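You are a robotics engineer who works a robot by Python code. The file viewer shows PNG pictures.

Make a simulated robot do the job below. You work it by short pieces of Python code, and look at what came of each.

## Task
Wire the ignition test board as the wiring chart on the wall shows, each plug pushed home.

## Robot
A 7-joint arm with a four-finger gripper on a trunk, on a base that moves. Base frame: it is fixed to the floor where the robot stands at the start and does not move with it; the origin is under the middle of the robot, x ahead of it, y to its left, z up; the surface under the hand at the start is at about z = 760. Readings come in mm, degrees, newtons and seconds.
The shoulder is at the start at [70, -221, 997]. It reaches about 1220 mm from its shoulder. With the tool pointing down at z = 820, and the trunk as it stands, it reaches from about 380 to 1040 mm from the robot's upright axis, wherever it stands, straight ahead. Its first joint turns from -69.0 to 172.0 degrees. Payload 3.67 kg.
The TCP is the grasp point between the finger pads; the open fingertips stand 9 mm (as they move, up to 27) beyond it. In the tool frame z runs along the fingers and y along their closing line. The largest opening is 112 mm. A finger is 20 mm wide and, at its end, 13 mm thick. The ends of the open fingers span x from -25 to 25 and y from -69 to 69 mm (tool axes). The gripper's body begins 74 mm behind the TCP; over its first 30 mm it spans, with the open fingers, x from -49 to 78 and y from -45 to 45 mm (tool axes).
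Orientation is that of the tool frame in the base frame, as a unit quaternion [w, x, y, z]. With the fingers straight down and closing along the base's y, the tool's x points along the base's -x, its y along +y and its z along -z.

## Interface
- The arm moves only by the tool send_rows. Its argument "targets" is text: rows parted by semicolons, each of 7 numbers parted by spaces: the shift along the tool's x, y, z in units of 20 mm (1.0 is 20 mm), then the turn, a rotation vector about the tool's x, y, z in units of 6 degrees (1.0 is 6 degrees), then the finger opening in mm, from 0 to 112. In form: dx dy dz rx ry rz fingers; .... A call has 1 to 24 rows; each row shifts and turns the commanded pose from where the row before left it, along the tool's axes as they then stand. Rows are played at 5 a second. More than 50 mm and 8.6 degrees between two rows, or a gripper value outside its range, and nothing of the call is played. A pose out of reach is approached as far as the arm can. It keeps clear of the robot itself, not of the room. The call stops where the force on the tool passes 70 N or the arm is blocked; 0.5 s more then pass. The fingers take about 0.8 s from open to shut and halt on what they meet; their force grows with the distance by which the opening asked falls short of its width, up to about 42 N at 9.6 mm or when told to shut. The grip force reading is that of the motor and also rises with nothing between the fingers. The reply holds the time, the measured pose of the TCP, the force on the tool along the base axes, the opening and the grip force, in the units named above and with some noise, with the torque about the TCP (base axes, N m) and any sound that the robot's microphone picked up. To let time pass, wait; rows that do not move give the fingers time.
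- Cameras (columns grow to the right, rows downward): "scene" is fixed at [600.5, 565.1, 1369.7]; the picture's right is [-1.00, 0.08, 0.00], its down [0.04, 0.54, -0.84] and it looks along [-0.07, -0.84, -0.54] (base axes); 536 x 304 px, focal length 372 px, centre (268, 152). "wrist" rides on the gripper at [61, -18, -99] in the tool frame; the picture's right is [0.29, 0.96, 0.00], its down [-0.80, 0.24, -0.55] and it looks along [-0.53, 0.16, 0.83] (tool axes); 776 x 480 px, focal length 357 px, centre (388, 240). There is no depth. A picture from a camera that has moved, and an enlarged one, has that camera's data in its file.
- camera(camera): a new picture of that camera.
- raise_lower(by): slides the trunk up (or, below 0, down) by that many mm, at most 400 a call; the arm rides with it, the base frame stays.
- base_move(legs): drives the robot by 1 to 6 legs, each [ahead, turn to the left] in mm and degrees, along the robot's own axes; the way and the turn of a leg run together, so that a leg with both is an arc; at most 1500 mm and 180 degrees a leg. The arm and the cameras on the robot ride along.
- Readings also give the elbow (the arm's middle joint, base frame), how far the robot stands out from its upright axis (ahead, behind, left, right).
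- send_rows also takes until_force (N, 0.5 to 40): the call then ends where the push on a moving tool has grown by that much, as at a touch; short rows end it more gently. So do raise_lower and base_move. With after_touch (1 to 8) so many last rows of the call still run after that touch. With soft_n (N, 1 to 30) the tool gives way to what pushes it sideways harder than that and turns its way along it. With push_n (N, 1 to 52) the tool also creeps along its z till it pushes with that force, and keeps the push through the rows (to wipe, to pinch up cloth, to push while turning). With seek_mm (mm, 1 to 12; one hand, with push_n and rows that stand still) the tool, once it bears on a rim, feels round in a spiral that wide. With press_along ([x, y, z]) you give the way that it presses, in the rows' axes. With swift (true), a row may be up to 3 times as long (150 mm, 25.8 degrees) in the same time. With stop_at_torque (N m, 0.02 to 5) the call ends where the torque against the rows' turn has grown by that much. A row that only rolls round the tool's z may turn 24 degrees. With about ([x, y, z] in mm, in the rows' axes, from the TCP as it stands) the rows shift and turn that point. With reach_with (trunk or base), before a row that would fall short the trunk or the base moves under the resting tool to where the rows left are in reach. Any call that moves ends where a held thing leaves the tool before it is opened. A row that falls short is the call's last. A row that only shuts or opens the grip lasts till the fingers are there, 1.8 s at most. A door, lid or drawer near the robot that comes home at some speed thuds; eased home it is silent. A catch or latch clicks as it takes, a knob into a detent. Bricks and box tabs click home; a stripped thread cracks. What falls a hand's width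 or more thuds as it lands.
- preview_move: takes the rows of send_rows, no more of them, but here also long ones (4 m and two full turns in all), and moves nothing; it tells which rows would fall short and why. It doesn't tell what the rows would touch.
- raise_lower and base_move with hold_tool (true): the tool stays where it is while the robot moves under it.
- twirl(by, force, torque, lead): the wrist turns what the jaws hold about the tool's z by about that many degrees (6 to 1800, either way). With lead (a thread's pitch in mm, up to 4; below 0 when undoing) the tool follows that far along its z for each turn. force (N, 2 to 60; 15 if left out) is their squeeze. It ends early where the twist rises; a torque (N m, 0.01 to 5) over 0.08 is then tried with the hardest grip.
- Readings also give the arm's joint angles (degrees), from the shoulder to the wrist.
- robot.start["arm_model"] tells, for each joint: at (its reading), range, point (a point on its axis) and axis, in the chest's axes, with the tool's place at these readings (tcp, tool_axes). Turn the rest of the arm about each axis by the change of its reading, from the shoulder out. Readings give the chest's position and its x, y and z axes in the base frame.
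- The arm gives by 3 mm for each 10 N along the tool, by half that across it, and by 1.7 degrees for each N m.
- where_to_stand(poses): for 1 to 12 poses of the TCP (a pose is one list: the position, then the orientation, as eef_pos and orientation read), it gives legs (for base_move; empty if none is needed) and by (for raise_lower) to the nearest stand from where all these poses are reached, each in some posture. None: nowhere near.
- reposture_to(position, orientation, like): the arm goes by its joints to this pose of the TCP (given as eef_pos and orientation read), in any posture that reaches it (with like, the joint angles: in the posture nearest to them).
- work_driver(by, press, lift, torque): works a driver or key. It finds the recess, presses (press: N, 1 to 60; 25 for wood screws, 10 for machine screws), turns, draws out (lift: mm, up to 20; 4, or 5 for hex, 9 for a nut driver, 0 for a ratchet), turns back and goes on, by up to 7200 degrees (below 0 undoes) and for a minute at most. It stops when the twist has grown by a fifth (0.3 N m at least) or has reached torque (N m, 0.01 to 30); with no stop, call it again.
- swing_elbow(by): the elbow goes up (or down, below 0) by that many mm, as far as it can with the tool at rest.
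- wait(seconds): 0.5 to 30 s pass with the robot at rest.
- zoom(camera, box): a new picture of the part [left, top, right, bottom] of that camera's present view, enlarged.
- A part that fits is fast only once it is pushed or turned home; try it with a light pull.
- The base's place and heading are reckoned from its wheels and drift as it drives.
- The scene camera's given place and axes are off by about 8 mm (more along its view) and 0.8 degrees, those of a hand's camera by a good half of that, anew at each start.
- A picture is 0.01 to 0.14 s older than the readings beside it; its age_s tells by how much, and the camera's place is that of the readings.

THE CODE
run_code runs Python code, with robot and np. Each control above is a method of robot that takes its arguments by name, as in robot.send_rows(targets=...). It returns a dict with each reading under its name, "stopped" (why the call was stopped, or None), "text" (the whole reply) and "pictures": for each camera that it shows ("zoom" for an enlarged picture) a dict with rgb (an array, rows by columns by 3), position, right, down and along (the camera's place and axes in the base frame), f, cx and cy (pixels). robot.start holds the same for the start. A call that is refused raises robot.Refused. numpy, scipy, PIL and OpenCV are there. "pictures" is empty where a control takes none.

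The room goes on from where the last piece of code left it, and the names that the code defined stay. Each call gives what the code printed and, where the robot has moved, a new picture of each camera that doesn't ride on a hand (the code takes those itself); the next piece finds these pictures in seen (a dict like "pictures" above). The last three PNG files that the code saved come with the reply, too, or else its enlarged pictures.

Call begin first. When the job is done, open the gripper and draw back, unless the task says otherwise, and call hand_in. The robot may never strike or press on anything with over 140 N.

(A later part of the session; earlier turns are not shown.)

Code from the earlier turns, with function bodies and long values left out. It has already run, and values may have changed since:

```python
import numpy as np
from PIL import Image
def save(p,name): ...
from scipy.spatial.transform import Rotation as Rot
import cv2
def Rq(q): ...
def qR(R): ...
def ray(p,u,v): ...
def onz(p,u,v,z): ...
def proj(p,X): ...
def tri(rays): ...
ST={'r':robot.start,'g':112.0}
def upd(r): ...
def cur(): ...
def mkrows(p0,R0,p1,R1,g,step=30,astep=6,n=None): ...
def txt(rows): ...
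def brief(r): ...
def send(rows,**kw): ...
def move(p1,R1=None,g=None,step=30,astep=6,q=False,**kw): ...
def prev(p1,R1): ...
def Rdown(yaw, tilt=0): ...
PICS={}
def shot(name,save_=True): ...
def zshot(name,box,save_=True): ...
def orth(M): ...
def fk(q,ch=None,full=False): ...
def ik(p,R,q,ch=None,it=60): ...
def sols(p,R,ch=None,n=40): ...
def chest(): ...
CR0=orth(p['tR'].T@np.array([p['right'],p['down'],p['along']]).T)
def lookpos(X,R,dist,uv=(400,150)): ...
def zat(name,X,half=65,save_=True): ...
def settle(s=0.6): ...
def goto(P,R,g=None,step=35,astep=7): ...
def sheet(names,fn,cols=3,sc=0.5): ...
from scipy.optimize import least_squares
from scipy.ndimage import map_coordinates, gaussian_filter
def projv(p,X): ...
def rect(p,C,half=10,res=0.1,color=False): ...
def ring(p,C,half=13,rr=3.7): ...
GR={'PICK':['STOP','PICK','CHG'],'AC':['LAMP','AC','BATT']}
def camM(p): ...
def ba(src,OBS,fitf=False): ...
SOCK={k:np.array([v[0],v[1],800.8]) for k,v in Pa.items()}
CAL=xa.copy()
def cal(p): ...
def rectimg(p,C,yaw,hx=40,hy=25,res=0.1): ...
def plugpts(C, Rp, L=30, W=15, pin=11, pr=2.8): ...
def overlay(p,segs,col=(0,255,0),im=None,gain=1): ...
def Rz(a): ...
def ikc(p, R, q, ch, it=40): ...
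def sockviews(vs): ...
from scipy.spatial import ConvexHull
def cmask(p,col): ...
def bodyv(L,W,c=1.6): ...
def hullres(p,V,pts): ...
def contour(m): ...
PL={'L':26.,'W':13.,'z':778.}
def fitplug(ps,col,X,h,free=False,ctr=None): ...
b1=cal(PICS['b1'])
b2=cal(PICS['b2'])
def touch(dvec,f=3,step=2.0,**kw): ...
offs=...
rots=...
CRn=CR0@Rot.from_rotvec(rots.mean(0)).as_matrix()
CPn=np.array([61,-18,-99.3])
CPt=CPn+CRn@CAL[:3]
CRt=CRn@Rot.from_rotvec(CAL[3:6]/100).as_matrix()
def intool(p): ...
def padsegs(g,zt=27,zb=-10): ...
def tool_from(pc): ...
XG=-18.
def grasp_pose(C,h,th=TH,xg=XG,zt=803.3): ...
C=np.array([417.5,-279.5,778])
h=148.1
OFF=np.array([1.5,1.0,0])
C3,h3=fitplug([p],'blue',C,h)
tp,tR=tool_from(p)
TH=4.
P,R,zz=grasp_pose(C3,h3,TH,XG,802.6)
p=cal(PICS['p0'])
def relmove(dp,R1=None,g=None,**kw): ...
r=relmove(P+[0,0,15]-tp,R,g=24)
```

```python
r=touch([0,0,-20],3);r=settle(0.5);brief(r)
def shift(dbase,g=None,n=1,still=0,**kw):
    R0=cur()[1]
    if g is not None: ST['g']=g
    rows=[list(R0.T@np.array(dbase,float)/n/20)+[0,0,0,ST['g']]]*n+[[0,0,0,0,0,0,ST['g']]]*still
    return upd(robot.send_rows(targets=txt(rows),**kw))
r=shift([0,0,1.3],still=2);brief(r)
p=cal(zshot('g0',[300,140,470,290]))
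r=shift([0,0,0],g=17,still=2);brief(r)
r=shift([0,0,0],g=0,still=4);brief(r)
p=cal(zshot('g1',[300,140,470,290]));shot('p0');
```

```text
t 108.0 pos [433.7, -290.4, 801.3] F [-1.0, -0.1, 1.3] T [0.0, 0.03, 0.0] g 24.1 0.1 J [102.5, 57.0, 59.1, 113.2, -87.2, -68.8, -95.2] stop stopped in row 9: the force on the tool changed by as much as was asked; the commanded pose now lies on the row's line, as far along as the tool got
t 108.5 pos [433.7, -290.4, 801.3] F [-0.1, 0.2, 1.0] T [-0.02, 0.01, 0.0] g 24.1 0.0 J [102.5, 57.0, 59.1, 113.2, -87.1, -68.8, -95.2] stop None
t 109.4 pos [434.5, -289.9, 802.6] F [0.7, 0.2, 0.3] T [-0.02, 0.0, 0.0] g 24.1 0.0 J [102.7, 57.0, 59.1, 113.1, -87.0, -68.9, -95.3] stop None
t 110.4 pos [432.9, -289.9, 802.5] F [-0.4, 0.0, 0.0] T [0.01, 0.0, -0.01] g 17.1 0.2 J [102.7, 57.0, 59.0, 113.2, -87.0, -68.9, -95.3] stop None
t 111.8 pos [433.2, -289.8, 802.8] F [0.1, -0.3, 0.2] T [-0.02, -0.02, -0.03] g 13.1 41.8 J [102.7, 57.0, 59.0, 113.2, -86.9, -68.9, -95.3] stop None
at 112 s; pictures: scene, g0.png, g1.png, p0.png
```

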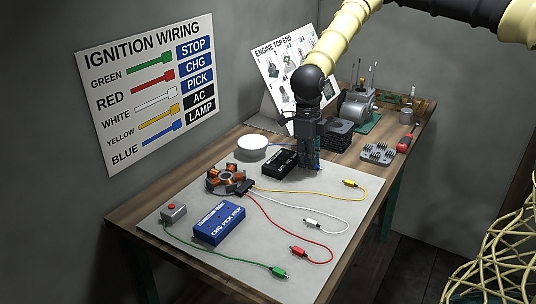

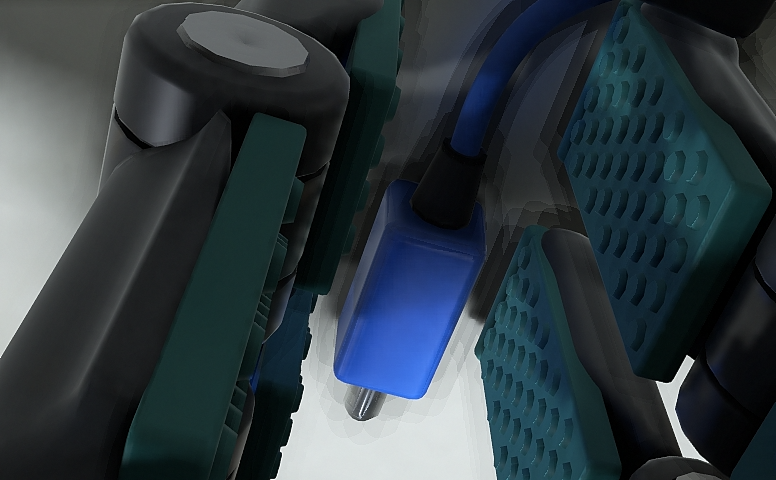

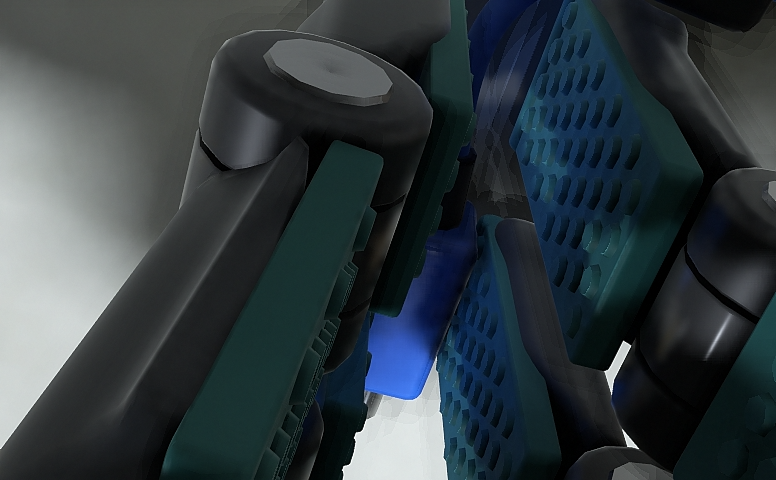

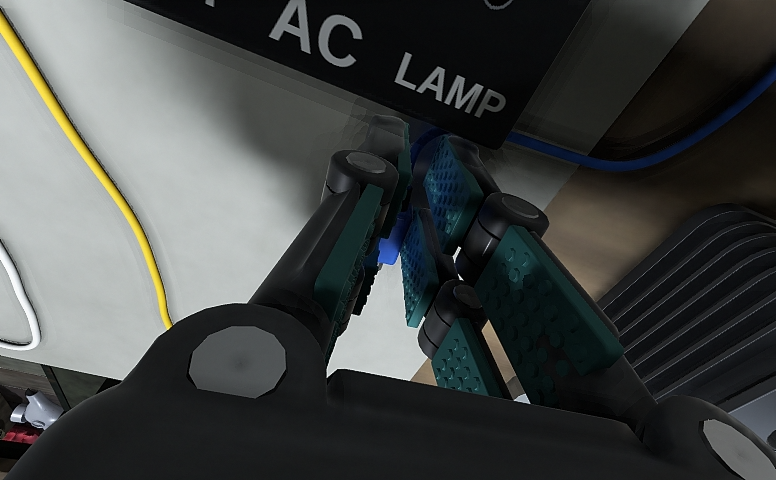

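```python
g0=cal(PICS['g0']);tp0,tR0=tool_from(g0)
Cg,hg=fitplug([g0],'blue',C3,h3);print('in tool',tR0.T@(Cg-tp0),tp0)
def fitdepth(p,col,X,h,ctr=None):
    c=contour(cmask(p,col)) if ctr is None else ctr
    def res(x):
        V=x[:3]+bodyv(26,13)@Rz(x[3]).T;return hullres(p,V,c)+0.5
    s=least_squares(res,[*X,h],loss='soft_l1',f_scale=2);s=least_squares(res,s.x,loss='cauchy',f_scale=1.5)
    print('depth fit',np.round(s.x,2).tolist(),np.round(np.median(np.abs(s.fun)),2));return s.x[:3],s.x[3]
Cd,hd=fitdepth(g0,'blue',Cg,hg);print('in tool',tR0.T@(Cd-tp0))
fitdepth(cal(PICS['b3']),'blue',Cg,hg);fitdepth(b2,'blue',Cg,hg);fitdepth(b1,'blue',Cg,hg)
Rp=tR0.T@Rz(hg);print(np.round(Rp,3).tolist())
r=shift([0,0,10],n=3,still=1);brief(r)
r=shift([0,0,60],n=4,still=2);brief(r)
zshot('g2',[300,140,470,290]);
def rotrows(Xt,R1,X1,g,step=25,astep=5):
    # move the tool point Xt in a straight line to X1 while turning to R1
    p0,R0=cur();X0=p0+R0@Xt;rv=Rot.from_matrix(R0.T@R1).as_rotvec()
    n=int(max(1,np.ceil(np.linalg.norm(X1-X0)/step),np.ceil(np.degrees(np.linalg.norm(rv))/astep)))
    rows=[];pp,Rp_=p0,R0
    for i in range(1,n+1):
        Ri=R0@Rot.from_rotvec(rv*i/n).as_matrix();pi=X0+(X1-X0)*i/n-Ri@Xt
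        rows.append(list(Rp_.T@(pi-pp)/20)+list(np.degrees(rv/n)/6)+[g]);pp,Rp_=pi,Ri
    return rows
Xt=np.array([-18,0,26.]);rows=rotrows(Xt,Rdown(146,86),np.array([455,-298,870.]),0)
print(robot.preview_move(targets=txt(rows))['text'])
```

```text
blue [425.41, -309.63, 177.71] med 24.06
in tool [ 5.4 23.1 24.1] [ 434.4 -288.1  802.5]
depth fit [445.88, -308.87, 813.15, 186.02] 10.23
in tool [ 19.8  11.6 -12.2]
depth fit [417.1, -277.52, 777.33, 148.01] 0.48
depth fit [416.94, -278.86, 776.74, 148.09] 0.46
depth fit [416.78, -280.28, 777.27, 147.81] 0.73
[[-0.869, 0.489, -0.074], [0.491, 0.871, -0.003], [0.063, -0.039, -0.997]]
t 113.0 pos [432.5, -289.1, 812.8] F [0.0, -0.5, -0.2] T [0.01, -0.03, -0.03] g 13.1 41.8 J [103.7, 57.3, 59.1, 113.6, -86.3, -69.5, -95.4] stop None
t 114.5 pos [431.9, -289.6, 873.2] F [-0.3, -0.3, -0.4] T [0.04, 0.01, 0.01] g 13.1 41.9 J [107.9, 58.4, 60.9, 114.8, -82.6, -74.0, -95.9] stop None
every row is in reach
at 114 s; pictures: scene, g2.png
```

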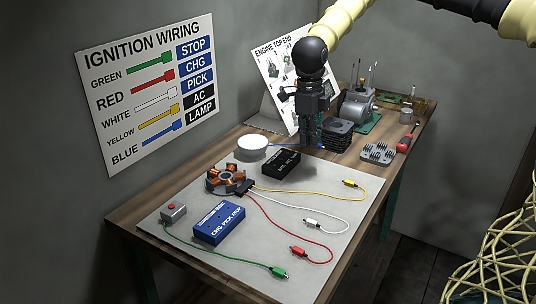

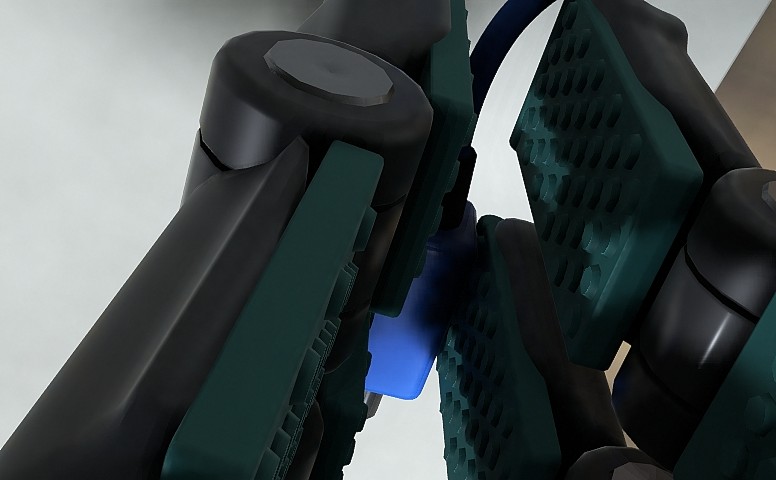

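```python
def edgefit(p,C,Rp,free,col,search=14,it=3,show=None,occl=None):
    # fit the plug outline to colour edges along the normals of the model outline; free: list of 6-vectors (dx,dy,dz,rx,ry,rz in plug axes)
    im=cv2.GaussianBlur(np.asarray(p['rgb']).astype(np.float32),(0,0),1.0);r_,g_,b_=im[...,0],im[...,1],im[...,2];s=im.sum(-1)+30
    F={'blue':(b_-g_)/s,'red':(r_-g_)/s,'green':(2*g_-r_-b_)/s/2,'yellow':(r_-b_)/s,'white':np.log(s)*0.3}[col]
    free=np.array(free,float);x=np.zeros(len(free));BV=bodyv(26,13)
    def pose(x):
        v=x@free;return C+Rp@v[:3],Rp@Rot.from_rotvec(np.radians(v[3:])).as_matrix()
    for k in range(it):
        c,R_=pose(x);uv=projv(p,c+BV@R_.T);H=uv[ConvexHull(uv).vertices];pts=[]
        sr=search if k==0 else max(6,search/2**k);t=np.arange(-sr,sr+.1,.5)
        for a,b in zip(H,np.roll(H,-1,0)):
            l=np.linalg.norm(b-a);d=(b-a)/l;n=np.array([d[1],-d[0]])
            for u in np.arange(min(2,l/2),l,4):
                q=a+d*u+t[:,None]*n;v=map_coordinates(F,[q[:,1]-.5,q[:,0]-.5],order=1,mode='nearest');gr=v[:-4]-v[4:];i=gr.argmax()
                if gr[i]>0.02 and (occl is None or not occl(q[i+2])): pts.append(q[i+2])
        pts=np.array(pts)
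        def res(x):
            c,R_=pose(x);return np.r_[hullres(p,c+BV@R_.T,pts),x*0.3]
        s_=least_squares(res,x,loss='cauchy',f_scale=1.5 if k else 4);x=s_.x
    c,R_=pose(x);print('edgefit',np.round(x,2).tolist(),'n',len(pts),'med',np.round(np.median(np.abs(s_.fun)),2))
    if show:
        o=overlay(p,plugpts(c,R_,26,13,10),gain=1.3)
        for q in pts: cv2.circle(o,(int(q[0]),int(q[1])),1,(255,0,255),-1)
        Image.fromarray(o).save(show)
    return c,R_
E=np.eye(6)
g0t=intool(PICS['g0'])
Rp0=tR0.T@Rz(h3)
c,Rp=edgefit(g0t,np.array([-18.5,0,25.5]),Rp0,E[[0,1,2,5]],'blue',search=25,it=4,show='a.png');print(c,np.round(Rp,3).tolist())
print('height above board by camera',(tp0+tR0@c))
r=send(rows);brief(r);r=settle();print(r['text'])
shot('p0');zshot('g2',[300,140,470,290]);
```

```text
edgefit [0.12, 0.67, -1.77, 0.06] n 138 med 0.51
[-18.5   0.7  27.3] [[-0.997, -0.003, -0.074], [-0.003, 1.0, -0.003], [0.074, -0.003, -0.997]]
height above board by camera [ 416.7 -277.9  776.7]
t 118.7 pos [436.0, -283.3, 888.9] F [0.0, -0.5, 0.5] T [0.01, 0.0, 0.0] g 13.1 42.3 J [112.7, 24.9, 24.7, 132.2, -157.9, -114.5, -23.6] stop None
time: 119.3
eef_pos: [436.6, -282.8, 888.7]
orientation: [0.202, 0.699, -0.214, 0.652]
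ft_force: [-0.3, -0.4, 0.1]
mean force: [0.09, -0.27, 0.09]
torque: [-0.05, 0.0, -0.02]
grip_width: 13.1
finger_force: 41.5
joint angles: [112.6, 24.9, 24.7, 132.2, -158.0, -114.5, -23.7]
elbow: [306.6, -425.8, 1297.3]
trunk travel left (down, up): [-597.0, 243.0]
robot x, y, heading: [-215.9, -1.0, 0.2]
stands out: [688.0, 280.0, 300.0, 516.0]
chest position: [-217.4, -2.2, 1145.9]
chest axes: [[1.0, 0.0014, -0.0003], [-0.0014, 1.0, 0.0003], [0.0003, -0.0003, 1.0]]
at 119 s; pictures: scene, a.png, p0.png, g2.png
```

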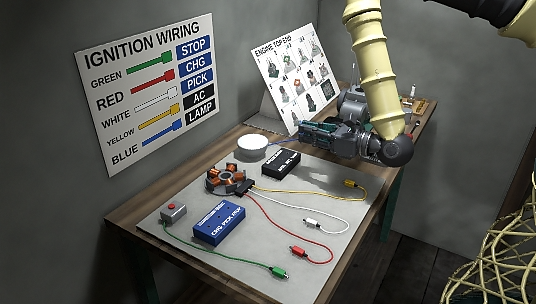

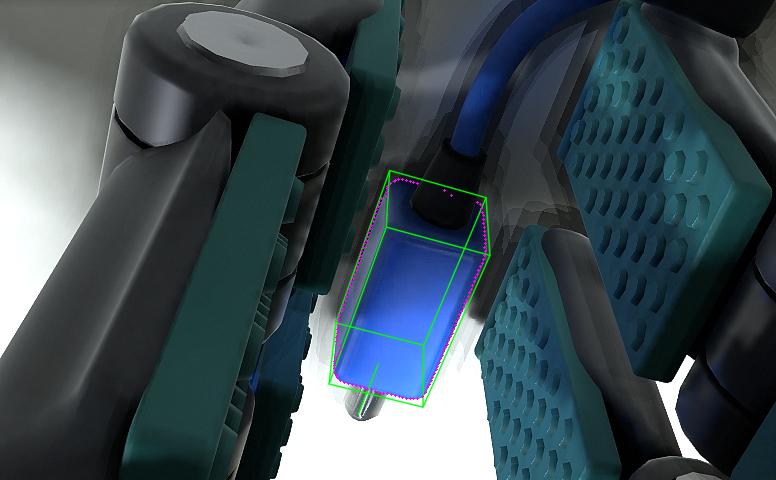

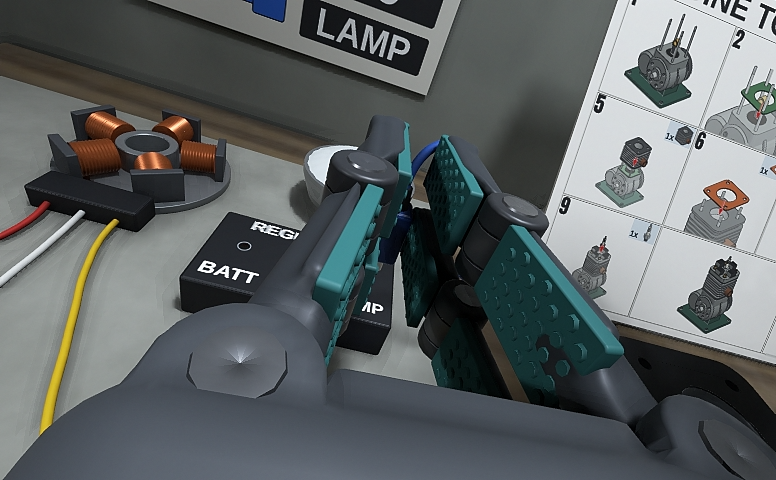

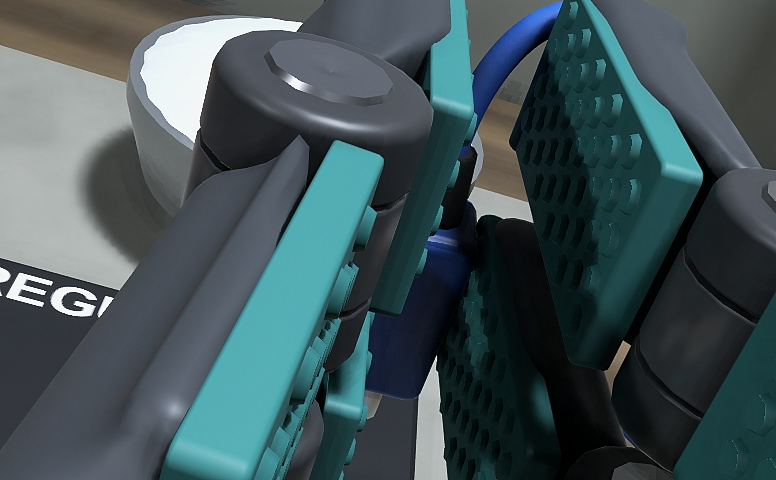

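```python
p=cal(zat('h0',SOCK['BATT'],half=45));print(ring(p,SOCK['BATT'],half=14),SOCK['BATT'])
r=upd(robot.swing_elbow(by=60));brief(r);print(r['elbow'])
CIN=np.array([-18.5,1.0,27.3]);AIN=np.array([-0.997,0.0,0.074]);AIN/=np.linalg.norm(AIN)
TIP=CIN+23*AIN;print(TIP)
def Rins(yaw,a):
    R=Rdown(yaw,86);v=R@a;ax=np.cross(v,[0,0,-1]);return Rot.from_rotvec(ax).as_matrix()@R
RI=Rins(146,AIN)
rows=rotrows(TIP,RI,SOCK['LAMP']+[0,0,25]-OFF,0,step=15)
print(robot.preview_move(targets=txt(rows))['text'])
```

```text
(array([424.5, 245.3]), 0.8931760191917419, array([ 533.1, -265.3,  800.8])) [ 533.6 -264.3  800.8]
t 120.6 pos [436.2, -282.6, 888.0] F [0.0, 0.6, 0.5] T [0.03, 0.02, 0.01] g 13.1 42.3 J [118.1, 8.4, 13.5, 132.0, -145.4, -105.7, -6.1] stop None
[323.6, -290.0, 1362.5]
[-41.4   1.   29. ]
every row is in reach
at 121 s; pictures: scene, h0.png
```

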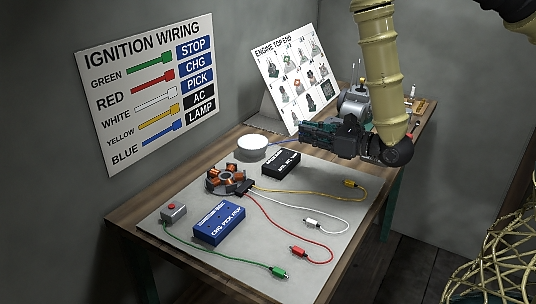

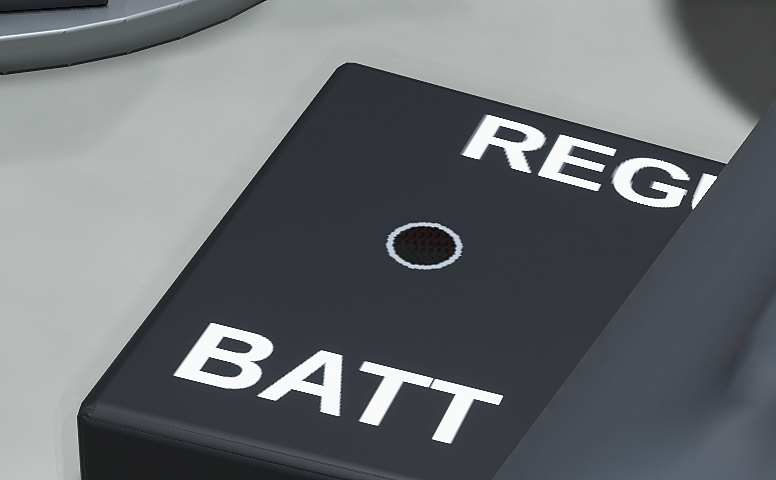

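```python
r=send(rows);r=settle();brief(r)
p=cal(shot('p0'));tp,tR=tool_from(p);print('tip',tp+tR@TIP,'axis',np.round(tR@AIN,3).tolist())
p=cal(zshot('h1',[170,150,450,340]))
for k in GR['AC']: print(k,ring(p,SOCK[k],half=10),SOCK[k])
r=robot.zoom(camera='scene',box=[250,115,400,200]); save(r['pictures']['zoom'],'a.png')
```

```text
t 122.4 pos [468.7, -308.5, 870.5] F [-0.3, -0.9, 0.2] T [-0.01, 0.0, -0.03] g 13.1 41.8 J [118.3, 3.3, 6.7, 127.8, -145.3, -97.7, -0.5] stop None
tip [ 491.3 -323.   827.3] axis [0.005, 0.001, -1.0]
LAMP (array([517.4, 394.4]), 0.40214723348617554, array([ 492. , -322.8,  800.8])) [ 491.3 -322.6  800.8]
AC (array([341.4, 331.3]), 0.09029184281826019, array([ 517.4, -296.1,  800.8])) [ 512.4 -293.5  800.8]
BATT (array([145.1, 301.9]), 0.915980875492096, array([ 534.5, -264.2,  800.8])) [ 533.6 -264.3  800.8]
at 122 s; pictures: scene, p0.png, h1.png, a.png
```

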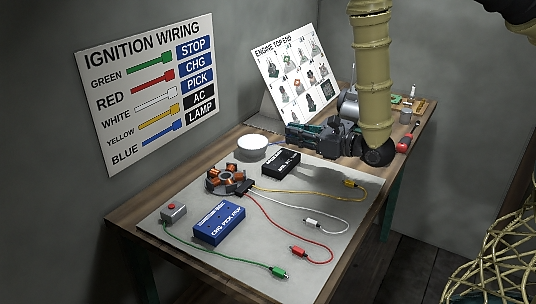

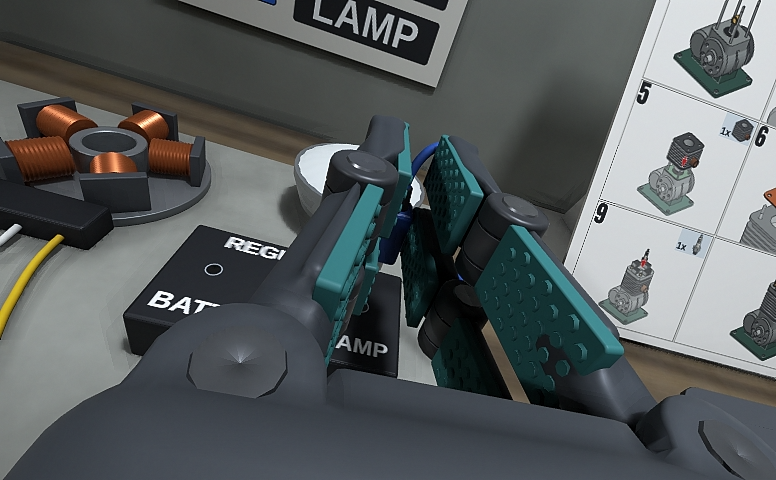

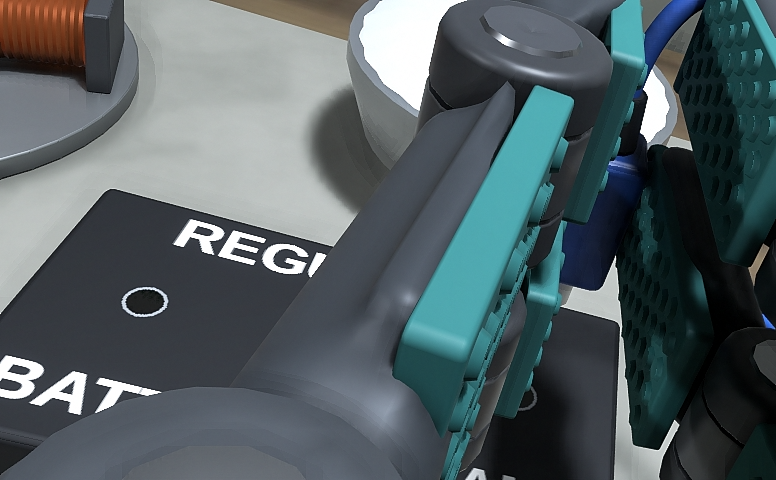

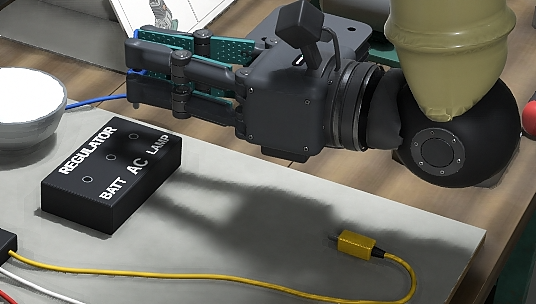

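```python
r=shift([0.8,0.2,-21],n=5,still=3);brief(r)
def tipnow(nm='h1',box=[170,150,450,340],save_=True):
    p=cal(zshot(nm,box,save_));tp,tR=tool_from(p);print('tip',tp+tR@TIP,'axis',np.round(tR@AIN,3).tolist(),'by reading',cur()[0]+cur()[1]@TIP);return p,tp+tR@TIP
p,T_=tipnow();print(ring(p,SOCK['BATT'],half=10)[2]-SOCK['BATT'])
r=robot.zoom(camera='scene',box=[255,125,345,176]); save(r['pictures']['zoom'],'a.png')
r=touch([0,0,-17],4,step=1.0);r=settle(0.5);brief(r)
p,T_=tipnow('h2');print(ring(p,SOCK['BATT'],half=10)[2]-SOCK['BATT'])
```

```text
t 124.2 pos [468.9, -308.0, 850.2] F [0.5, 0.0, 0.2] T [0.0, 0.01, 0.0] g 13.1 41.3 J [116.1, -3.6, 2.5, 126.3, -141.8, -94.2, 6.1] stop None
tip [ 491.8 -324.   806.2] axis [0.006, 0.003, -1.0] by reading [ 490.  -323.1  806.8]
[ 1.6 -1.   0. ]
t 126.5 pos [469.0, -310.7, 841.2] F [0.5, -1.1, -1.4] T [0.0, 0.02, -0.01] g 13.1 41.7 J [115.2, -3.7, 2.3, 125.7, -141.8, -94.4, 6.3] stop stopped in row 9: the force on the tool changed by as much as was asked; the commanded pose now lies on the row's line, as far along as the tool got
t 127.0 pos [469.9, -309.6, 843.3] F [-0.8, -1.8, 0.1] T [-0.04, 0.04, -0.05] g 13.1 41.7 J [115.3, -3.8, 2.3, 125.7, -141.6, -94.3, 6.2] stop None
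tip [ 492.1 -324.5  800.2] axis [0.003, -0.0, -1.0] by reading [ 490.9 -324.8  799.9]
[ 2.  -0.4  0. ]
at 127 s; pictures: scene, h1.png, a.png, h2.png
```

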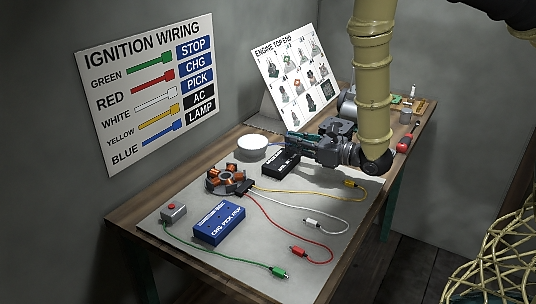

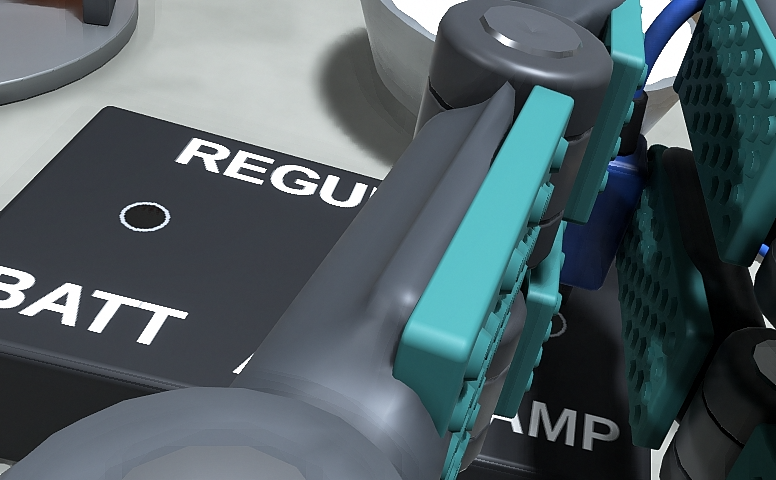

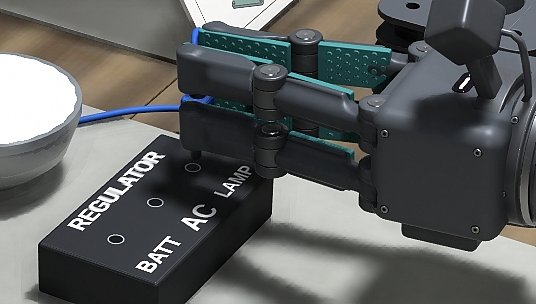

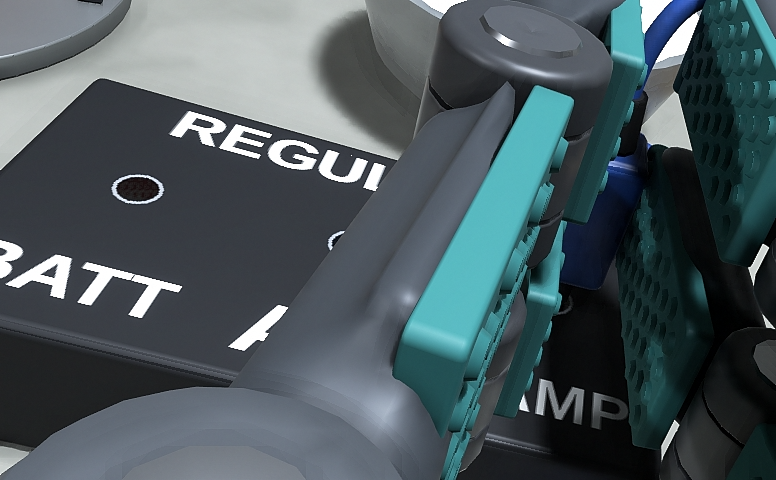

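```python
def mf(r):
    return np.array(r.get('mean force',r['ft_force']),float)
def fstep(d,still=4):
    r=shift(d,n=1,still=still);F=mf(r)
    snd=[l for l in r['text'].split('\n') if any(w in l for w in('sound','click','heard','thud'))]
    print(np.round(d,2).tolist(),'pos',r['eef_pos'],'F',np.round(F,1).tolist(),'T',r['torque'],'g',r['grip_width'],r['stopped'] or '',snd or '');return F
F=fstep([0,0,0])
for i in range(5):
    F=fstep([*np.clip(F[:2]*0.12,-.5,.5),-1.0])
    if F[2]>10: break
print(ST['r']['text'])
p,T_=tipnow('h2',[320,210,450,310])
r=robot.zoom(camera='scene',box=[265,135,325,169]); save(r['pictures']['zoom'],'a.png')
```

```text
[0, 0, 0] pos [469.9, -309.5, 843.3] F [-1.0, -2.2, -0.0] T [-0.14, 0.04, -0.07] g 13.1  
[-0.12, -0.27, -1.0] pos [469.3, -308.7, 841.4] F [-0.9, -2.9, 2.0] T [-0.17, 0.02, -0.06] g 13.1  
[-0.11, -0.34, -1.0] pos [468.1, -309.9, 841.7] F [-0.9, -1.2, 2.7] T [-0.09, -0.03, -0.01] g 13.1  
[-0.1, -0.15, -1.0] pos [468.0, -310.0, 841.2] F [-0.8, -0.9, 3.7] T [-0.08, -0.03, -0.01] g 13.1  
[-0.1, -0.1, -1.0] pos [468.8, -310.3, 839.5] F [-0.6, -0.7, 4.7] T [-0.1, -0.06, -0.03] g 13.1  
[-0.08, -0.08, -1.0] pos [469.1, -310.5, 838.9] F [1.8, -1.0, 5.7] T [-0.14, -0.14, 0.03] g 13.1  
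time: 133.6
eef_pos: [469.1, -310.5, 838.9]
orientation: [0.195, 0.698, -0.213, 0.655]
ft_force: [1.7, -1.0, 5.3]
mean force: [1.76, -1.03, 5.74]
torque: [-0.14, -0.14, 0.03]
grip_width: 13.1
finger_force: 42.3
joint angles: [114.7, -3.9, 2.1, 125.4, -141.8, -94.9, 6.7]
elbow: [337.8, -186.7, 1334.8]
joints allow a turn about the tool's z of: [190.0, -190.0]
trunk travel left (down, up): [-597.0, 243.0]
robot x, y, heading: [-215.9, -1.0, 0.2]
stands out: [720.0, 280.0, 300.0, 341.0]
chest position: [-218.8, -0.9, 1149.1]
chest axes: [[1.0, 0.0013, 0.0], [-0.0013, 1.0, 0.0001], [0.0, -0.0001, 1.0]]
tip [ 491.8 -325.7  797.6] axis [0.01, 0.0, -1.0] by reading [ 490.6 -325.6  795.6]
at 134 s; pictures: scene, h2.png, a.png
```

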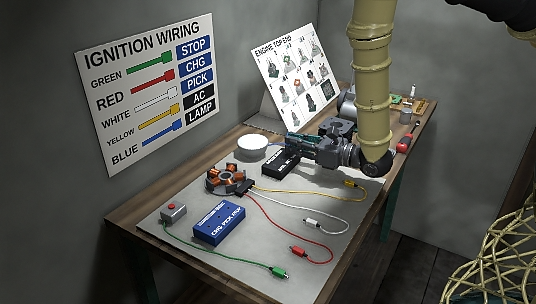

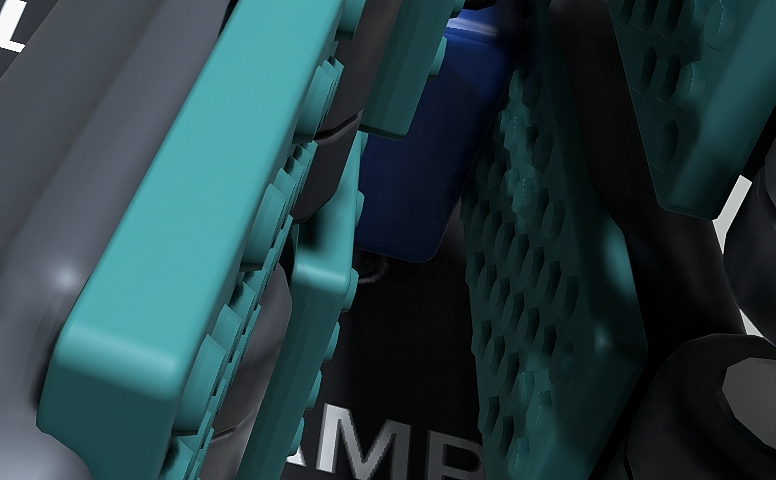

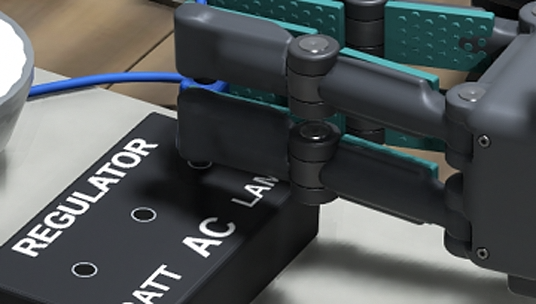

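```python
for i in range(14):
    F=fstep([*np.clip(F[:2]*0.1,-.4,.4),-1.0],still=3)
    if F[2]>24: break
print(ST['r']['text'])
p,T_=tipnow('h2',[320,210,450,310])
r=robot.zoom(camera='scene',box=[265,135,325,169]); save(r['pictures']['zoom'],'a.png')
```

```text
[0.18, -0.1, -1.0] pos [469.1, -310.4, 838.4] F [0.0, -0.2, 7.3] T [-0.1, -0.17, -0.03] g 13.1  
[0.0, -0.02, -1.0] pos [468.6, -309.2, 838.6] F [-0.3, -0.5, 8.4] T [-0.13, -0.15, -0.02] g 13.1  
[-0.03, -0.05, -1.0] pos [470.5, -309.1, 838.3] F [-0.5, -0.7, 10.9] T [-0.19, -0.17, -0.01] g 13.1  
[-0.05, -0.07, -1.0] pos [468.0, -310.0, 836.1] F [-0.6, -1.4, 9.2] T [-0.14, -0.15, -0.01] g 13.1  
[-0.06, -0.14, -1.0] pos [468.0, -309.6, 835.8] F [-0.9, -1.0, 8.6] T [-0.19, -0.15, -0.03] g 13.1  
[-0.09, -0.1, -1.0] pos [468.0, -309.6, 835.8] F [-1.0, -1.0, 9.1] T [-0.15, -0.14, 0.0] g 13.1  
[-0.11, -0.1, -1.0] pos [469.5, -309.8, 834.2] F [-1.0, -1.2, 9.0] T [-0.17, -0.15, -0.05] g 13.1  ['heard: snap']
[-0.1, -0.12, -1.0] pos [469.4, -309.8, 834.1] F [1.0, -1.3, 10.3] T [-0.18, -0.22, -0.03] g 13.1  
[0.1, -0.13, -1.0] pos [469.4, -309.8, 834.1] F [-1.0, 0.7, 13.6] T [-0.15, -0.21, 0.0] g 13.1  
[-0.1, 0.07, -1.0] pos [469.3, -309.8, 834.0] F [-1.6, 1.2, 16.1] T [-0.16, -0.22, 0.02] g 13.1  
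[-0.16, 0.12, -1.0] pos [469.3, -309.7, 833.9] F [-1.3, 1.1, 18.9] T [-0.22, -0.26, 0.02] g 13.1  
[-0.13, 0.11, -1.0] pos [469.2, -309.6, 833.8] F [-2.0, -1.0, 22.5] T [-0.27, -0.3, -0.05] g 13.1  
[-0.2, -0.1, -1.0] pos [469.1, -309.5, 833.7] F [0.1, -2.2, 25.5] T [-0.37, -0.36, -0.03] g 13.1  
time: 145.3
eef_pos: [469.1, -309.5, 833.7]
orientation: [0.198, 0.692, -0.211, 0.661]
ft_force: [0.1, -1.9, 25.7]
mean force: [0.12, -2.2, 25.51]
torque: [-0.37, -0.36, -0.03]
grip_width: 13.1
finger_force: 42.2
joint angles: [113.4, -4.3, 1.8, 124.5, -141.3, -95.9, 7.2]
elbow: [342.8, -183.4, 1321.6]
joints allow a turn about the tool's z of: [190.0, -190.0]
trunk travel left (down, up): [-597.0, 243.0]
robot x, y, heading: [-215.9, -1.0, 0.2]
stands out: [720.0, 280.0, 300.0, 340.0]
chest position: [-219.6, -0.7, 1148.3]
chest axes: [[1.0, 0.0013, 0.0013], [-0.0013, 1.0, -0.0004], [-0.0013, 0.0004, 1.0]]
tip [ 493.6 -323.1  791.1] axis [0.025, -0.011, -1.0] by reading [ 491.1 -325.1  790.9]
at 145 s; pictures: scene, h2.png, a.png
```

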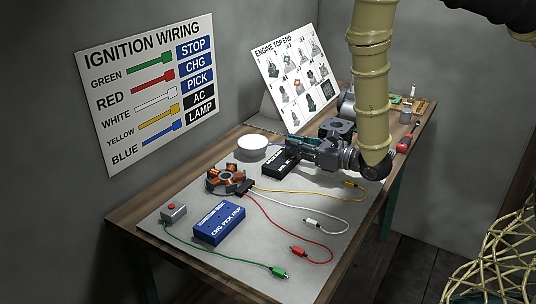

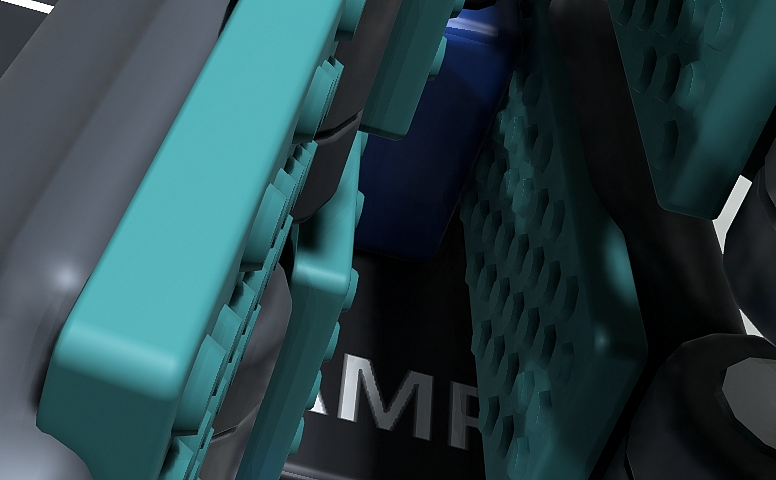

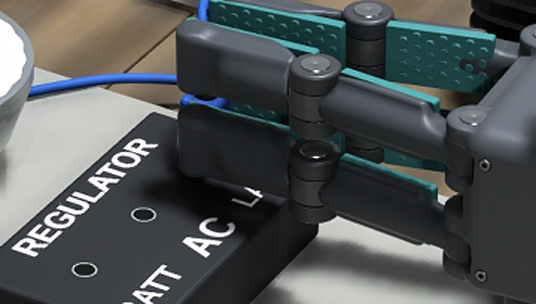

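```python
def relax(F,target=2.0):
    for i in range(6):
        if abs(F[2]-target)<1.5: break
        F=fstep([*np.clip(F[:2]*0.08,-.3,.3),float(np.clip((F[2]-target)*0.3,-2,4))],still=3)
    return F
F=relax(F)
r=shift([0,0,0],g=28,still=4);brief(r)
zshot('h2',[320,190,460,310])
tz=cur()[1][:,2]
r=shift(-tz*30+[0,0,3],n=4,still=2,until_force=6);brief(r)
r=shift(-tz*20+[0,0,30],n=3,still=3);brief(r)
shot('p0')
r=robot.zoom(camera='scene',box=[245,120,345,177]); save(r['pictures']['zoom'],'a.png')
```

```text
[0.01, -0.18, 4.0] pos [469.4, -309.7, 834.0] F [1.0, -2.2, 12.7] T [-0.23, -0.22, 0.0] g 13.1  
[0.08, -0.18, 3.21] pos [469.6, -309.9, 834.2] F [2.1, -0.9, 4.4] T [-0.11, -0.15, -0.02] g 13.1  
[0.17, -0.07, 0.71] pos [469.7, -310.1, 834.3] F [2.3, 1.1, 1.1] T [0.01, -0.12, 0.04] g 13.1  
t 149.4 pos [467.9, -309.9, 833.3] F [0.7, -0.1, 0.2] T [-0.01, 0.0, 0.0] g 28.0 0.1 J [114.4, -4.2, 1.8, 125.3, -142.0, -94.1, 6.9] stop None
t 151.2 pos [442.8, -294.5, 838.3] F [-0.6, -0.1, 0.0] T [0.02, 0.01, 0.0] g 28.0 0.1 J [114.5, -5.1, 3.6, 128.1, -140.0, -96.8, 8.0] stop None
t 152.5 pos [426.6, -283.6, 869.0] F [-0.9, -0.2, 0.0] T [0.01, -0.02, 0.0] g 28.0 0.1 J [118.1, -5.6, 5.4, 132.0, -138.5, -97.5, 7.7] stop None
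at 153 s; pictures: scene, h2.png, p0.png, a.png
```

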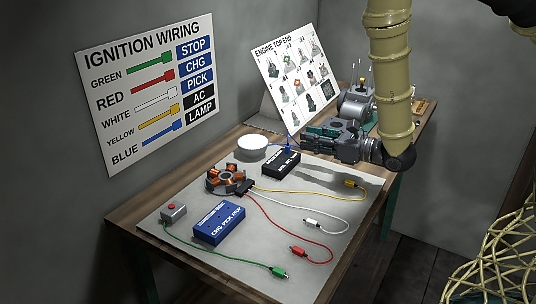

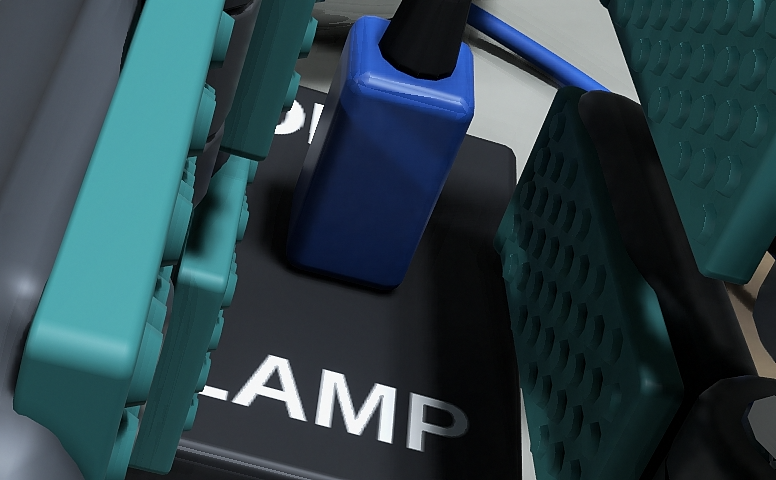

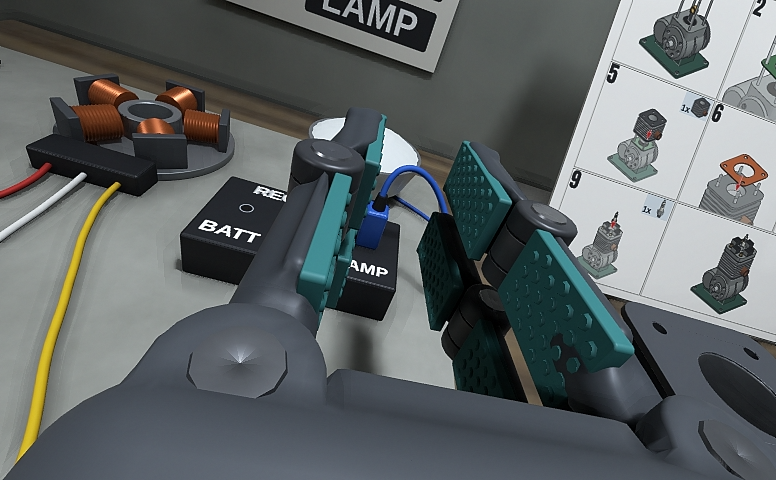

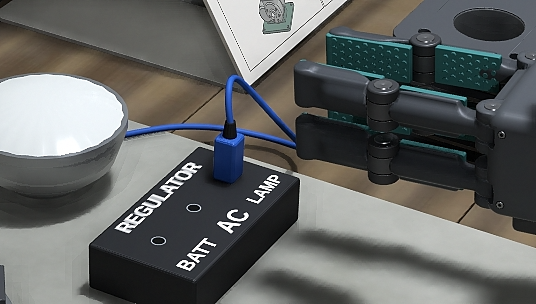

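```python
def yt():
    R=cur()[1];y=R[:,1];yaw=np.degrees(np.arctan2(-y[0],y[1]));M=Rdown(yaw).T@R
    return yaw,np.degrees(np.arctan2(M[0,2],M[2,2]))
def path(Xt,X1,yaw1,tilt1,g=None,step=30,astep=6,Rend=None):
    # tool point Xt in a line to X1; yaw (unwrapped: -90..270) and tilt interpolated
    if g is not None: ST['g']=g
    p0,R0=cur();X0=p0+R0@Xt;y0,t0=yt()
    if y0<-110:y0+=360
    n=int(max(1,np.ceil(np.linalg.norm(X1-X0)/step),np.ceil(np.hypot(yaw1-y0,tilt1-t0)/astep)))
    rows=[];pp,Rp_=p0,R0
    for i in range(1,n+1):
        s=i/n;Ri=Rdown(y0+(yaw1-y0)*s,t0+(tilt1-t0)*s)
        if i==n and Rend is not None: Ri=Rend
        pi=X0+(np.array(X1)-X0)*s-Ri@Xt
        rows.append(list(Rp_.T@(pi-pp)/20)+list(np.degrees(Rot.from_matrix(Rp_.T@Ri).as_rotvec())/6)+[ST['g']]);pp,Rp_=pi,Ri
    return rows
def run(rows):
    for i in range(0,len(rows),24):
        pv=robot.preview_move(targets=txt(rows[i:i+24]))['text']
        if 'every row is in reach' not in pv: print('PREVIEW',pv);raise RuntimeError('not in reach')
        r=upd(robot.send_rows(targets=txt(rows[i:i+24])))
        if r['stopped'] or 'out of reach' in r['text']: print(r['text']);raise RuntimeError('stopped')
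        if 'heard' in r['text']: print([l for l in r['text'].split('\n') if 'heard' in l])
    r=settle();brief(r);print('   elbow',r['elbow']);return r
Z=np.zeros(3);print(yt())
run(path(Z,np.array([440,-240,930.]),146,45))
run(path(Z,np.array([420,-200,930.]),100,0,g=60))
X=np.array([337,-190,777.5]);R=Rdown(-40,-4)
P,R,zz=grasp_pose(X,-40,4,XG,802.6)
run(path(Z,P+[0,0,90],-40,-4))
shot('p0');
```

```text
(np.float64(146.35780431690998), np.float64(85.49057064768422))
t 155.0 pos [441.3, -238.8, 930.9] F [0.5, -0.1, 0.5] T [-0.01, 0.01, -0.01] g 28.0 0.0 J [142.5, 6.1, 13.3, 132.9, -123.8, -47.7, -23.2] stop None
   elbow [194.1, -269.8, 1537.9]
t 158.2 pos [418.4, -200.3, 929.7] F [0.7, 0.3, -0.3] T [0.01, 0.01, 0.02] g 60.2 0.0 J [140.5, 26.3, 22.5, 119.6, -56.1, -42.5, -50.3] stop None
   elbow [177.4, -440.0, 1493.3]
t 164.0 pos [322.2, -178.0, 892.2] F [0.7, -0.2, 0.3] T [-0.03, 0.02, -0.02] g 60.2 0.1 J [148.1, -5.7, 4.4, 133.5, -0.6, -11.6, 47.7] stop None
   elbow [155.2, -168.2, 1568.7]
at 164 s; pictures: scene, p0.png
```

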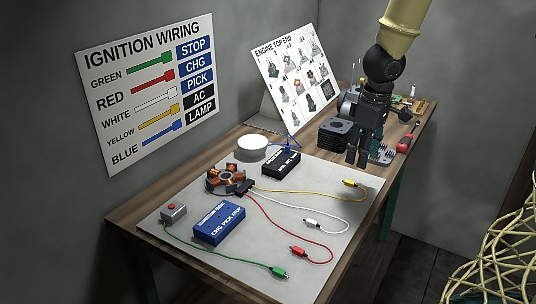

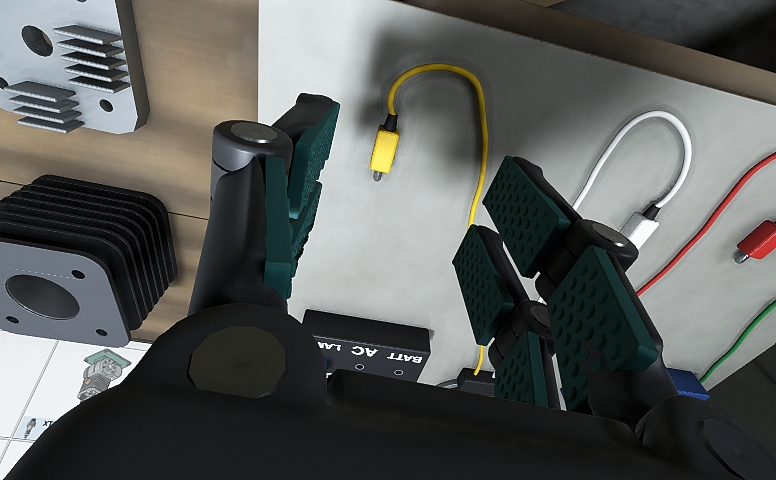

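```python
r=upd(robot.swing_elbow(by=-170));brief(r);print(r['elbow']);settle()
PL['z']=777.3
p=cal(zat('y1',X,half=40));C,h=fitplug([p],'yellow',X,-40)
C,Rp=edgefit(p,C,Rz(h),E[[0,1,5]],'yellow',search=8,show='y1.png');h=np.degrees(np.arctan2(Rp[1,0],Rp[0,0]));print(C,h)
def hover(C,h,col,nm):
    P,R,zz=grasp_pose(C,h,TH,XG,802.2)
    r=goto(P-OFF+[0,0,25],R,g=44);brief(r)
    p=cal(zat(nm,C,half=50))
    C,Rp=edgefit(p,C,Rz(h),E[[0,1,5]],col,search=30,it=4,show=nm+'.png');h=np.degrees(np.arctan2(Rp[1,0],Rp[0,0]))
    tp,tR=tool_from(p);P,R,zz=grasp_pose(C,h,TH,XG,802.2);print('plug',C,h,'needed',P-tp)
    shot('p0');return C,h,P-tp,R
C,h,dP,R=hover(C,h,'yellow','y2')
```

```text
t 167.4 pos [322.1, -177.8, 892.4] F [-0.3, -0.7, -0.2] T [-0.03, 0.02, 0.04] g 60.2 0.1 J [130.7, 39.6, 37.2, 133.5, -85.5, -54.6, 119.2] stop None
[185.6, -536.8, 1395.8]
yellow [339.23, -195.78, -36.93] med 0.71
edgefit [-0.05, -0.04, -0.12] n 176 med 0.55
[ 339.2 -195.8  777.3] -37.05410114343289
t 169.4 pos [323.0, -183.5, 829.0] F [0.0, 0.4, 0.3] T [0.02, -0.01, -0.03] g 43.9 0.1 J [124.6, 37.9, 34.7, 132.5, -94.0, -51.3, 121.4] stop None
edgefit [1.33, 1.15, 0.2] n 181 med 0.53
plug [ 340.9 -195.7  777.3] -36.85326808762168 needed [ -0.2  -1.2 -26.9]
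at 169 s; pictures: scene, y1.png, y2.png, p0.png
```

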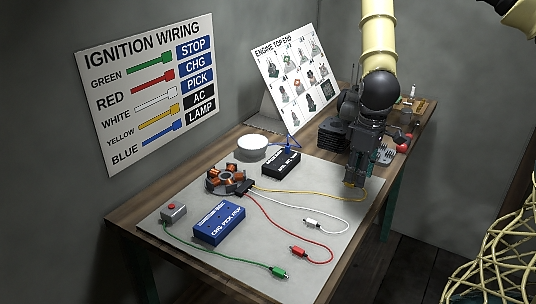

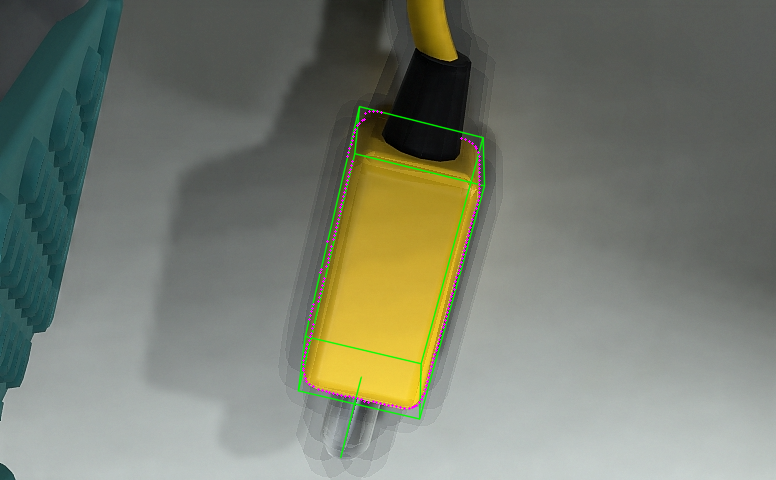

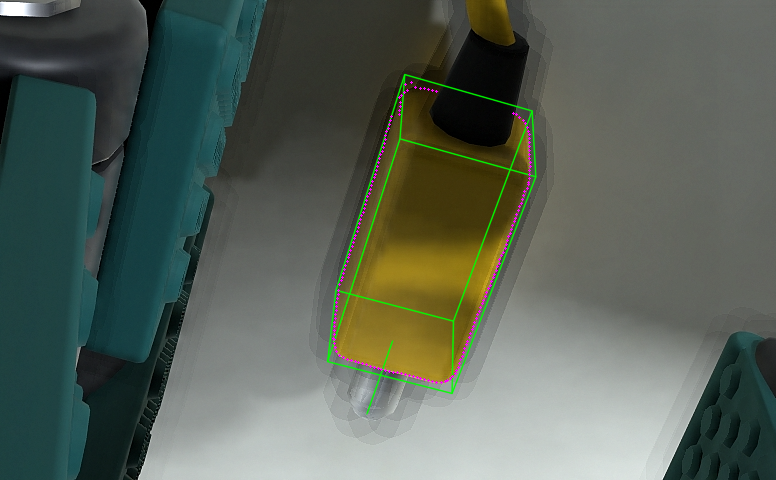

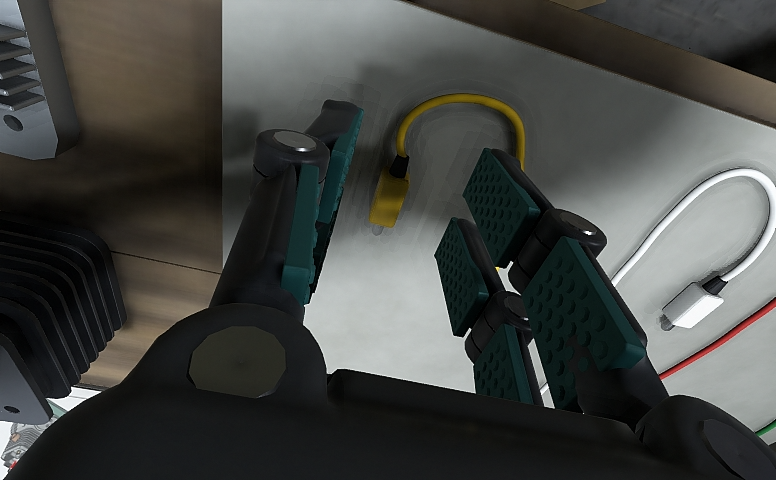

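```python
def grab(dP,R,h,col):
    global CIN,AIN,TIP
    r=relmove(dP+[0,0,13],R,g=24);brief(r)
    r=touch([0,0,-18],3);r=settle(0.5)
    if not 798.5<r['eef_pos'][2]<804.5: print('unexpected touch height',r['eef_pos']);shot('p0');return False
    r=shift([0,0,1.1],still=2)
    p=zshot('g0',[300,140,470,290],False);tp0,tR0=tool_from(cal(p))
    c,Rp=edgefit(intool(p),np.array([XG,0,27.3]),tR0.T@Rz(h),E[[0,1,2,5]],col,search=25,it=4,show='g0.png');print('in hand',c,np.round(Rp[:,0],3).tolist())
    ST['c0']=c;ST['Rp']=Rp
    r=shift([0,0,0],g=17,still=2);r=shift([0,0,0],g=0,still=4);brief(r)
    r=shift([0,0,12],n=3,still=2);brief(r)
    zshot('g1',[300,140,470,290]);return True
grab(dP,R,h,'yellow')
```

```text
t 170.7 pos [321.7, -184.1, 814.8] F [0.6, 0.0, 0.4] T [0.03, 0.0, 0.03] g 24.1 0.1 J [123.4, 37.8, 34.0, 132.4, -96.0, -50.1, 121.9] stop None
t 173.0 pos [322.3, -186.1, 800.7] F [0.4, 0.2, 1.0] T [-0.02, 0.02, -0.04] g 24.1 0.0 J [122.1, 37.3, 33.4, 131.8, -97.6, -49.2, 122.7] stop stopped in row 9: the force on the tool changed by as much as was asked; the commanded pose now lies on the row's line, as far along as the tool got
edgefit [-6.66, -1.8, 8.26, 1.69] n 127 med 1.04
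in hand [-11.9  -1.8  18.6] [-0.997, 0.028, 0.067]
t 176.5 pos [321.5, -185.6, 801.9] F [-0.2, -0.4, 0.0] T [-0.02, -0.01, -0.01] g 13.4 41.8 J [122.2, 37.4, 33.4, 131.9, -97.7, -49.2, 122.8] stop None
t 177.6 pos [321.8, -185.0, 814.0] F [0.0, -0.3, 0.3] T [0.02, 0.01, -0.01] g 13.4 41.7 J [123.6, 37.6, 33.6, 132.3, -95.9, -49.6, 121.8] stop None
at 178 s; pictures: scene, g0.png, g1.png
```

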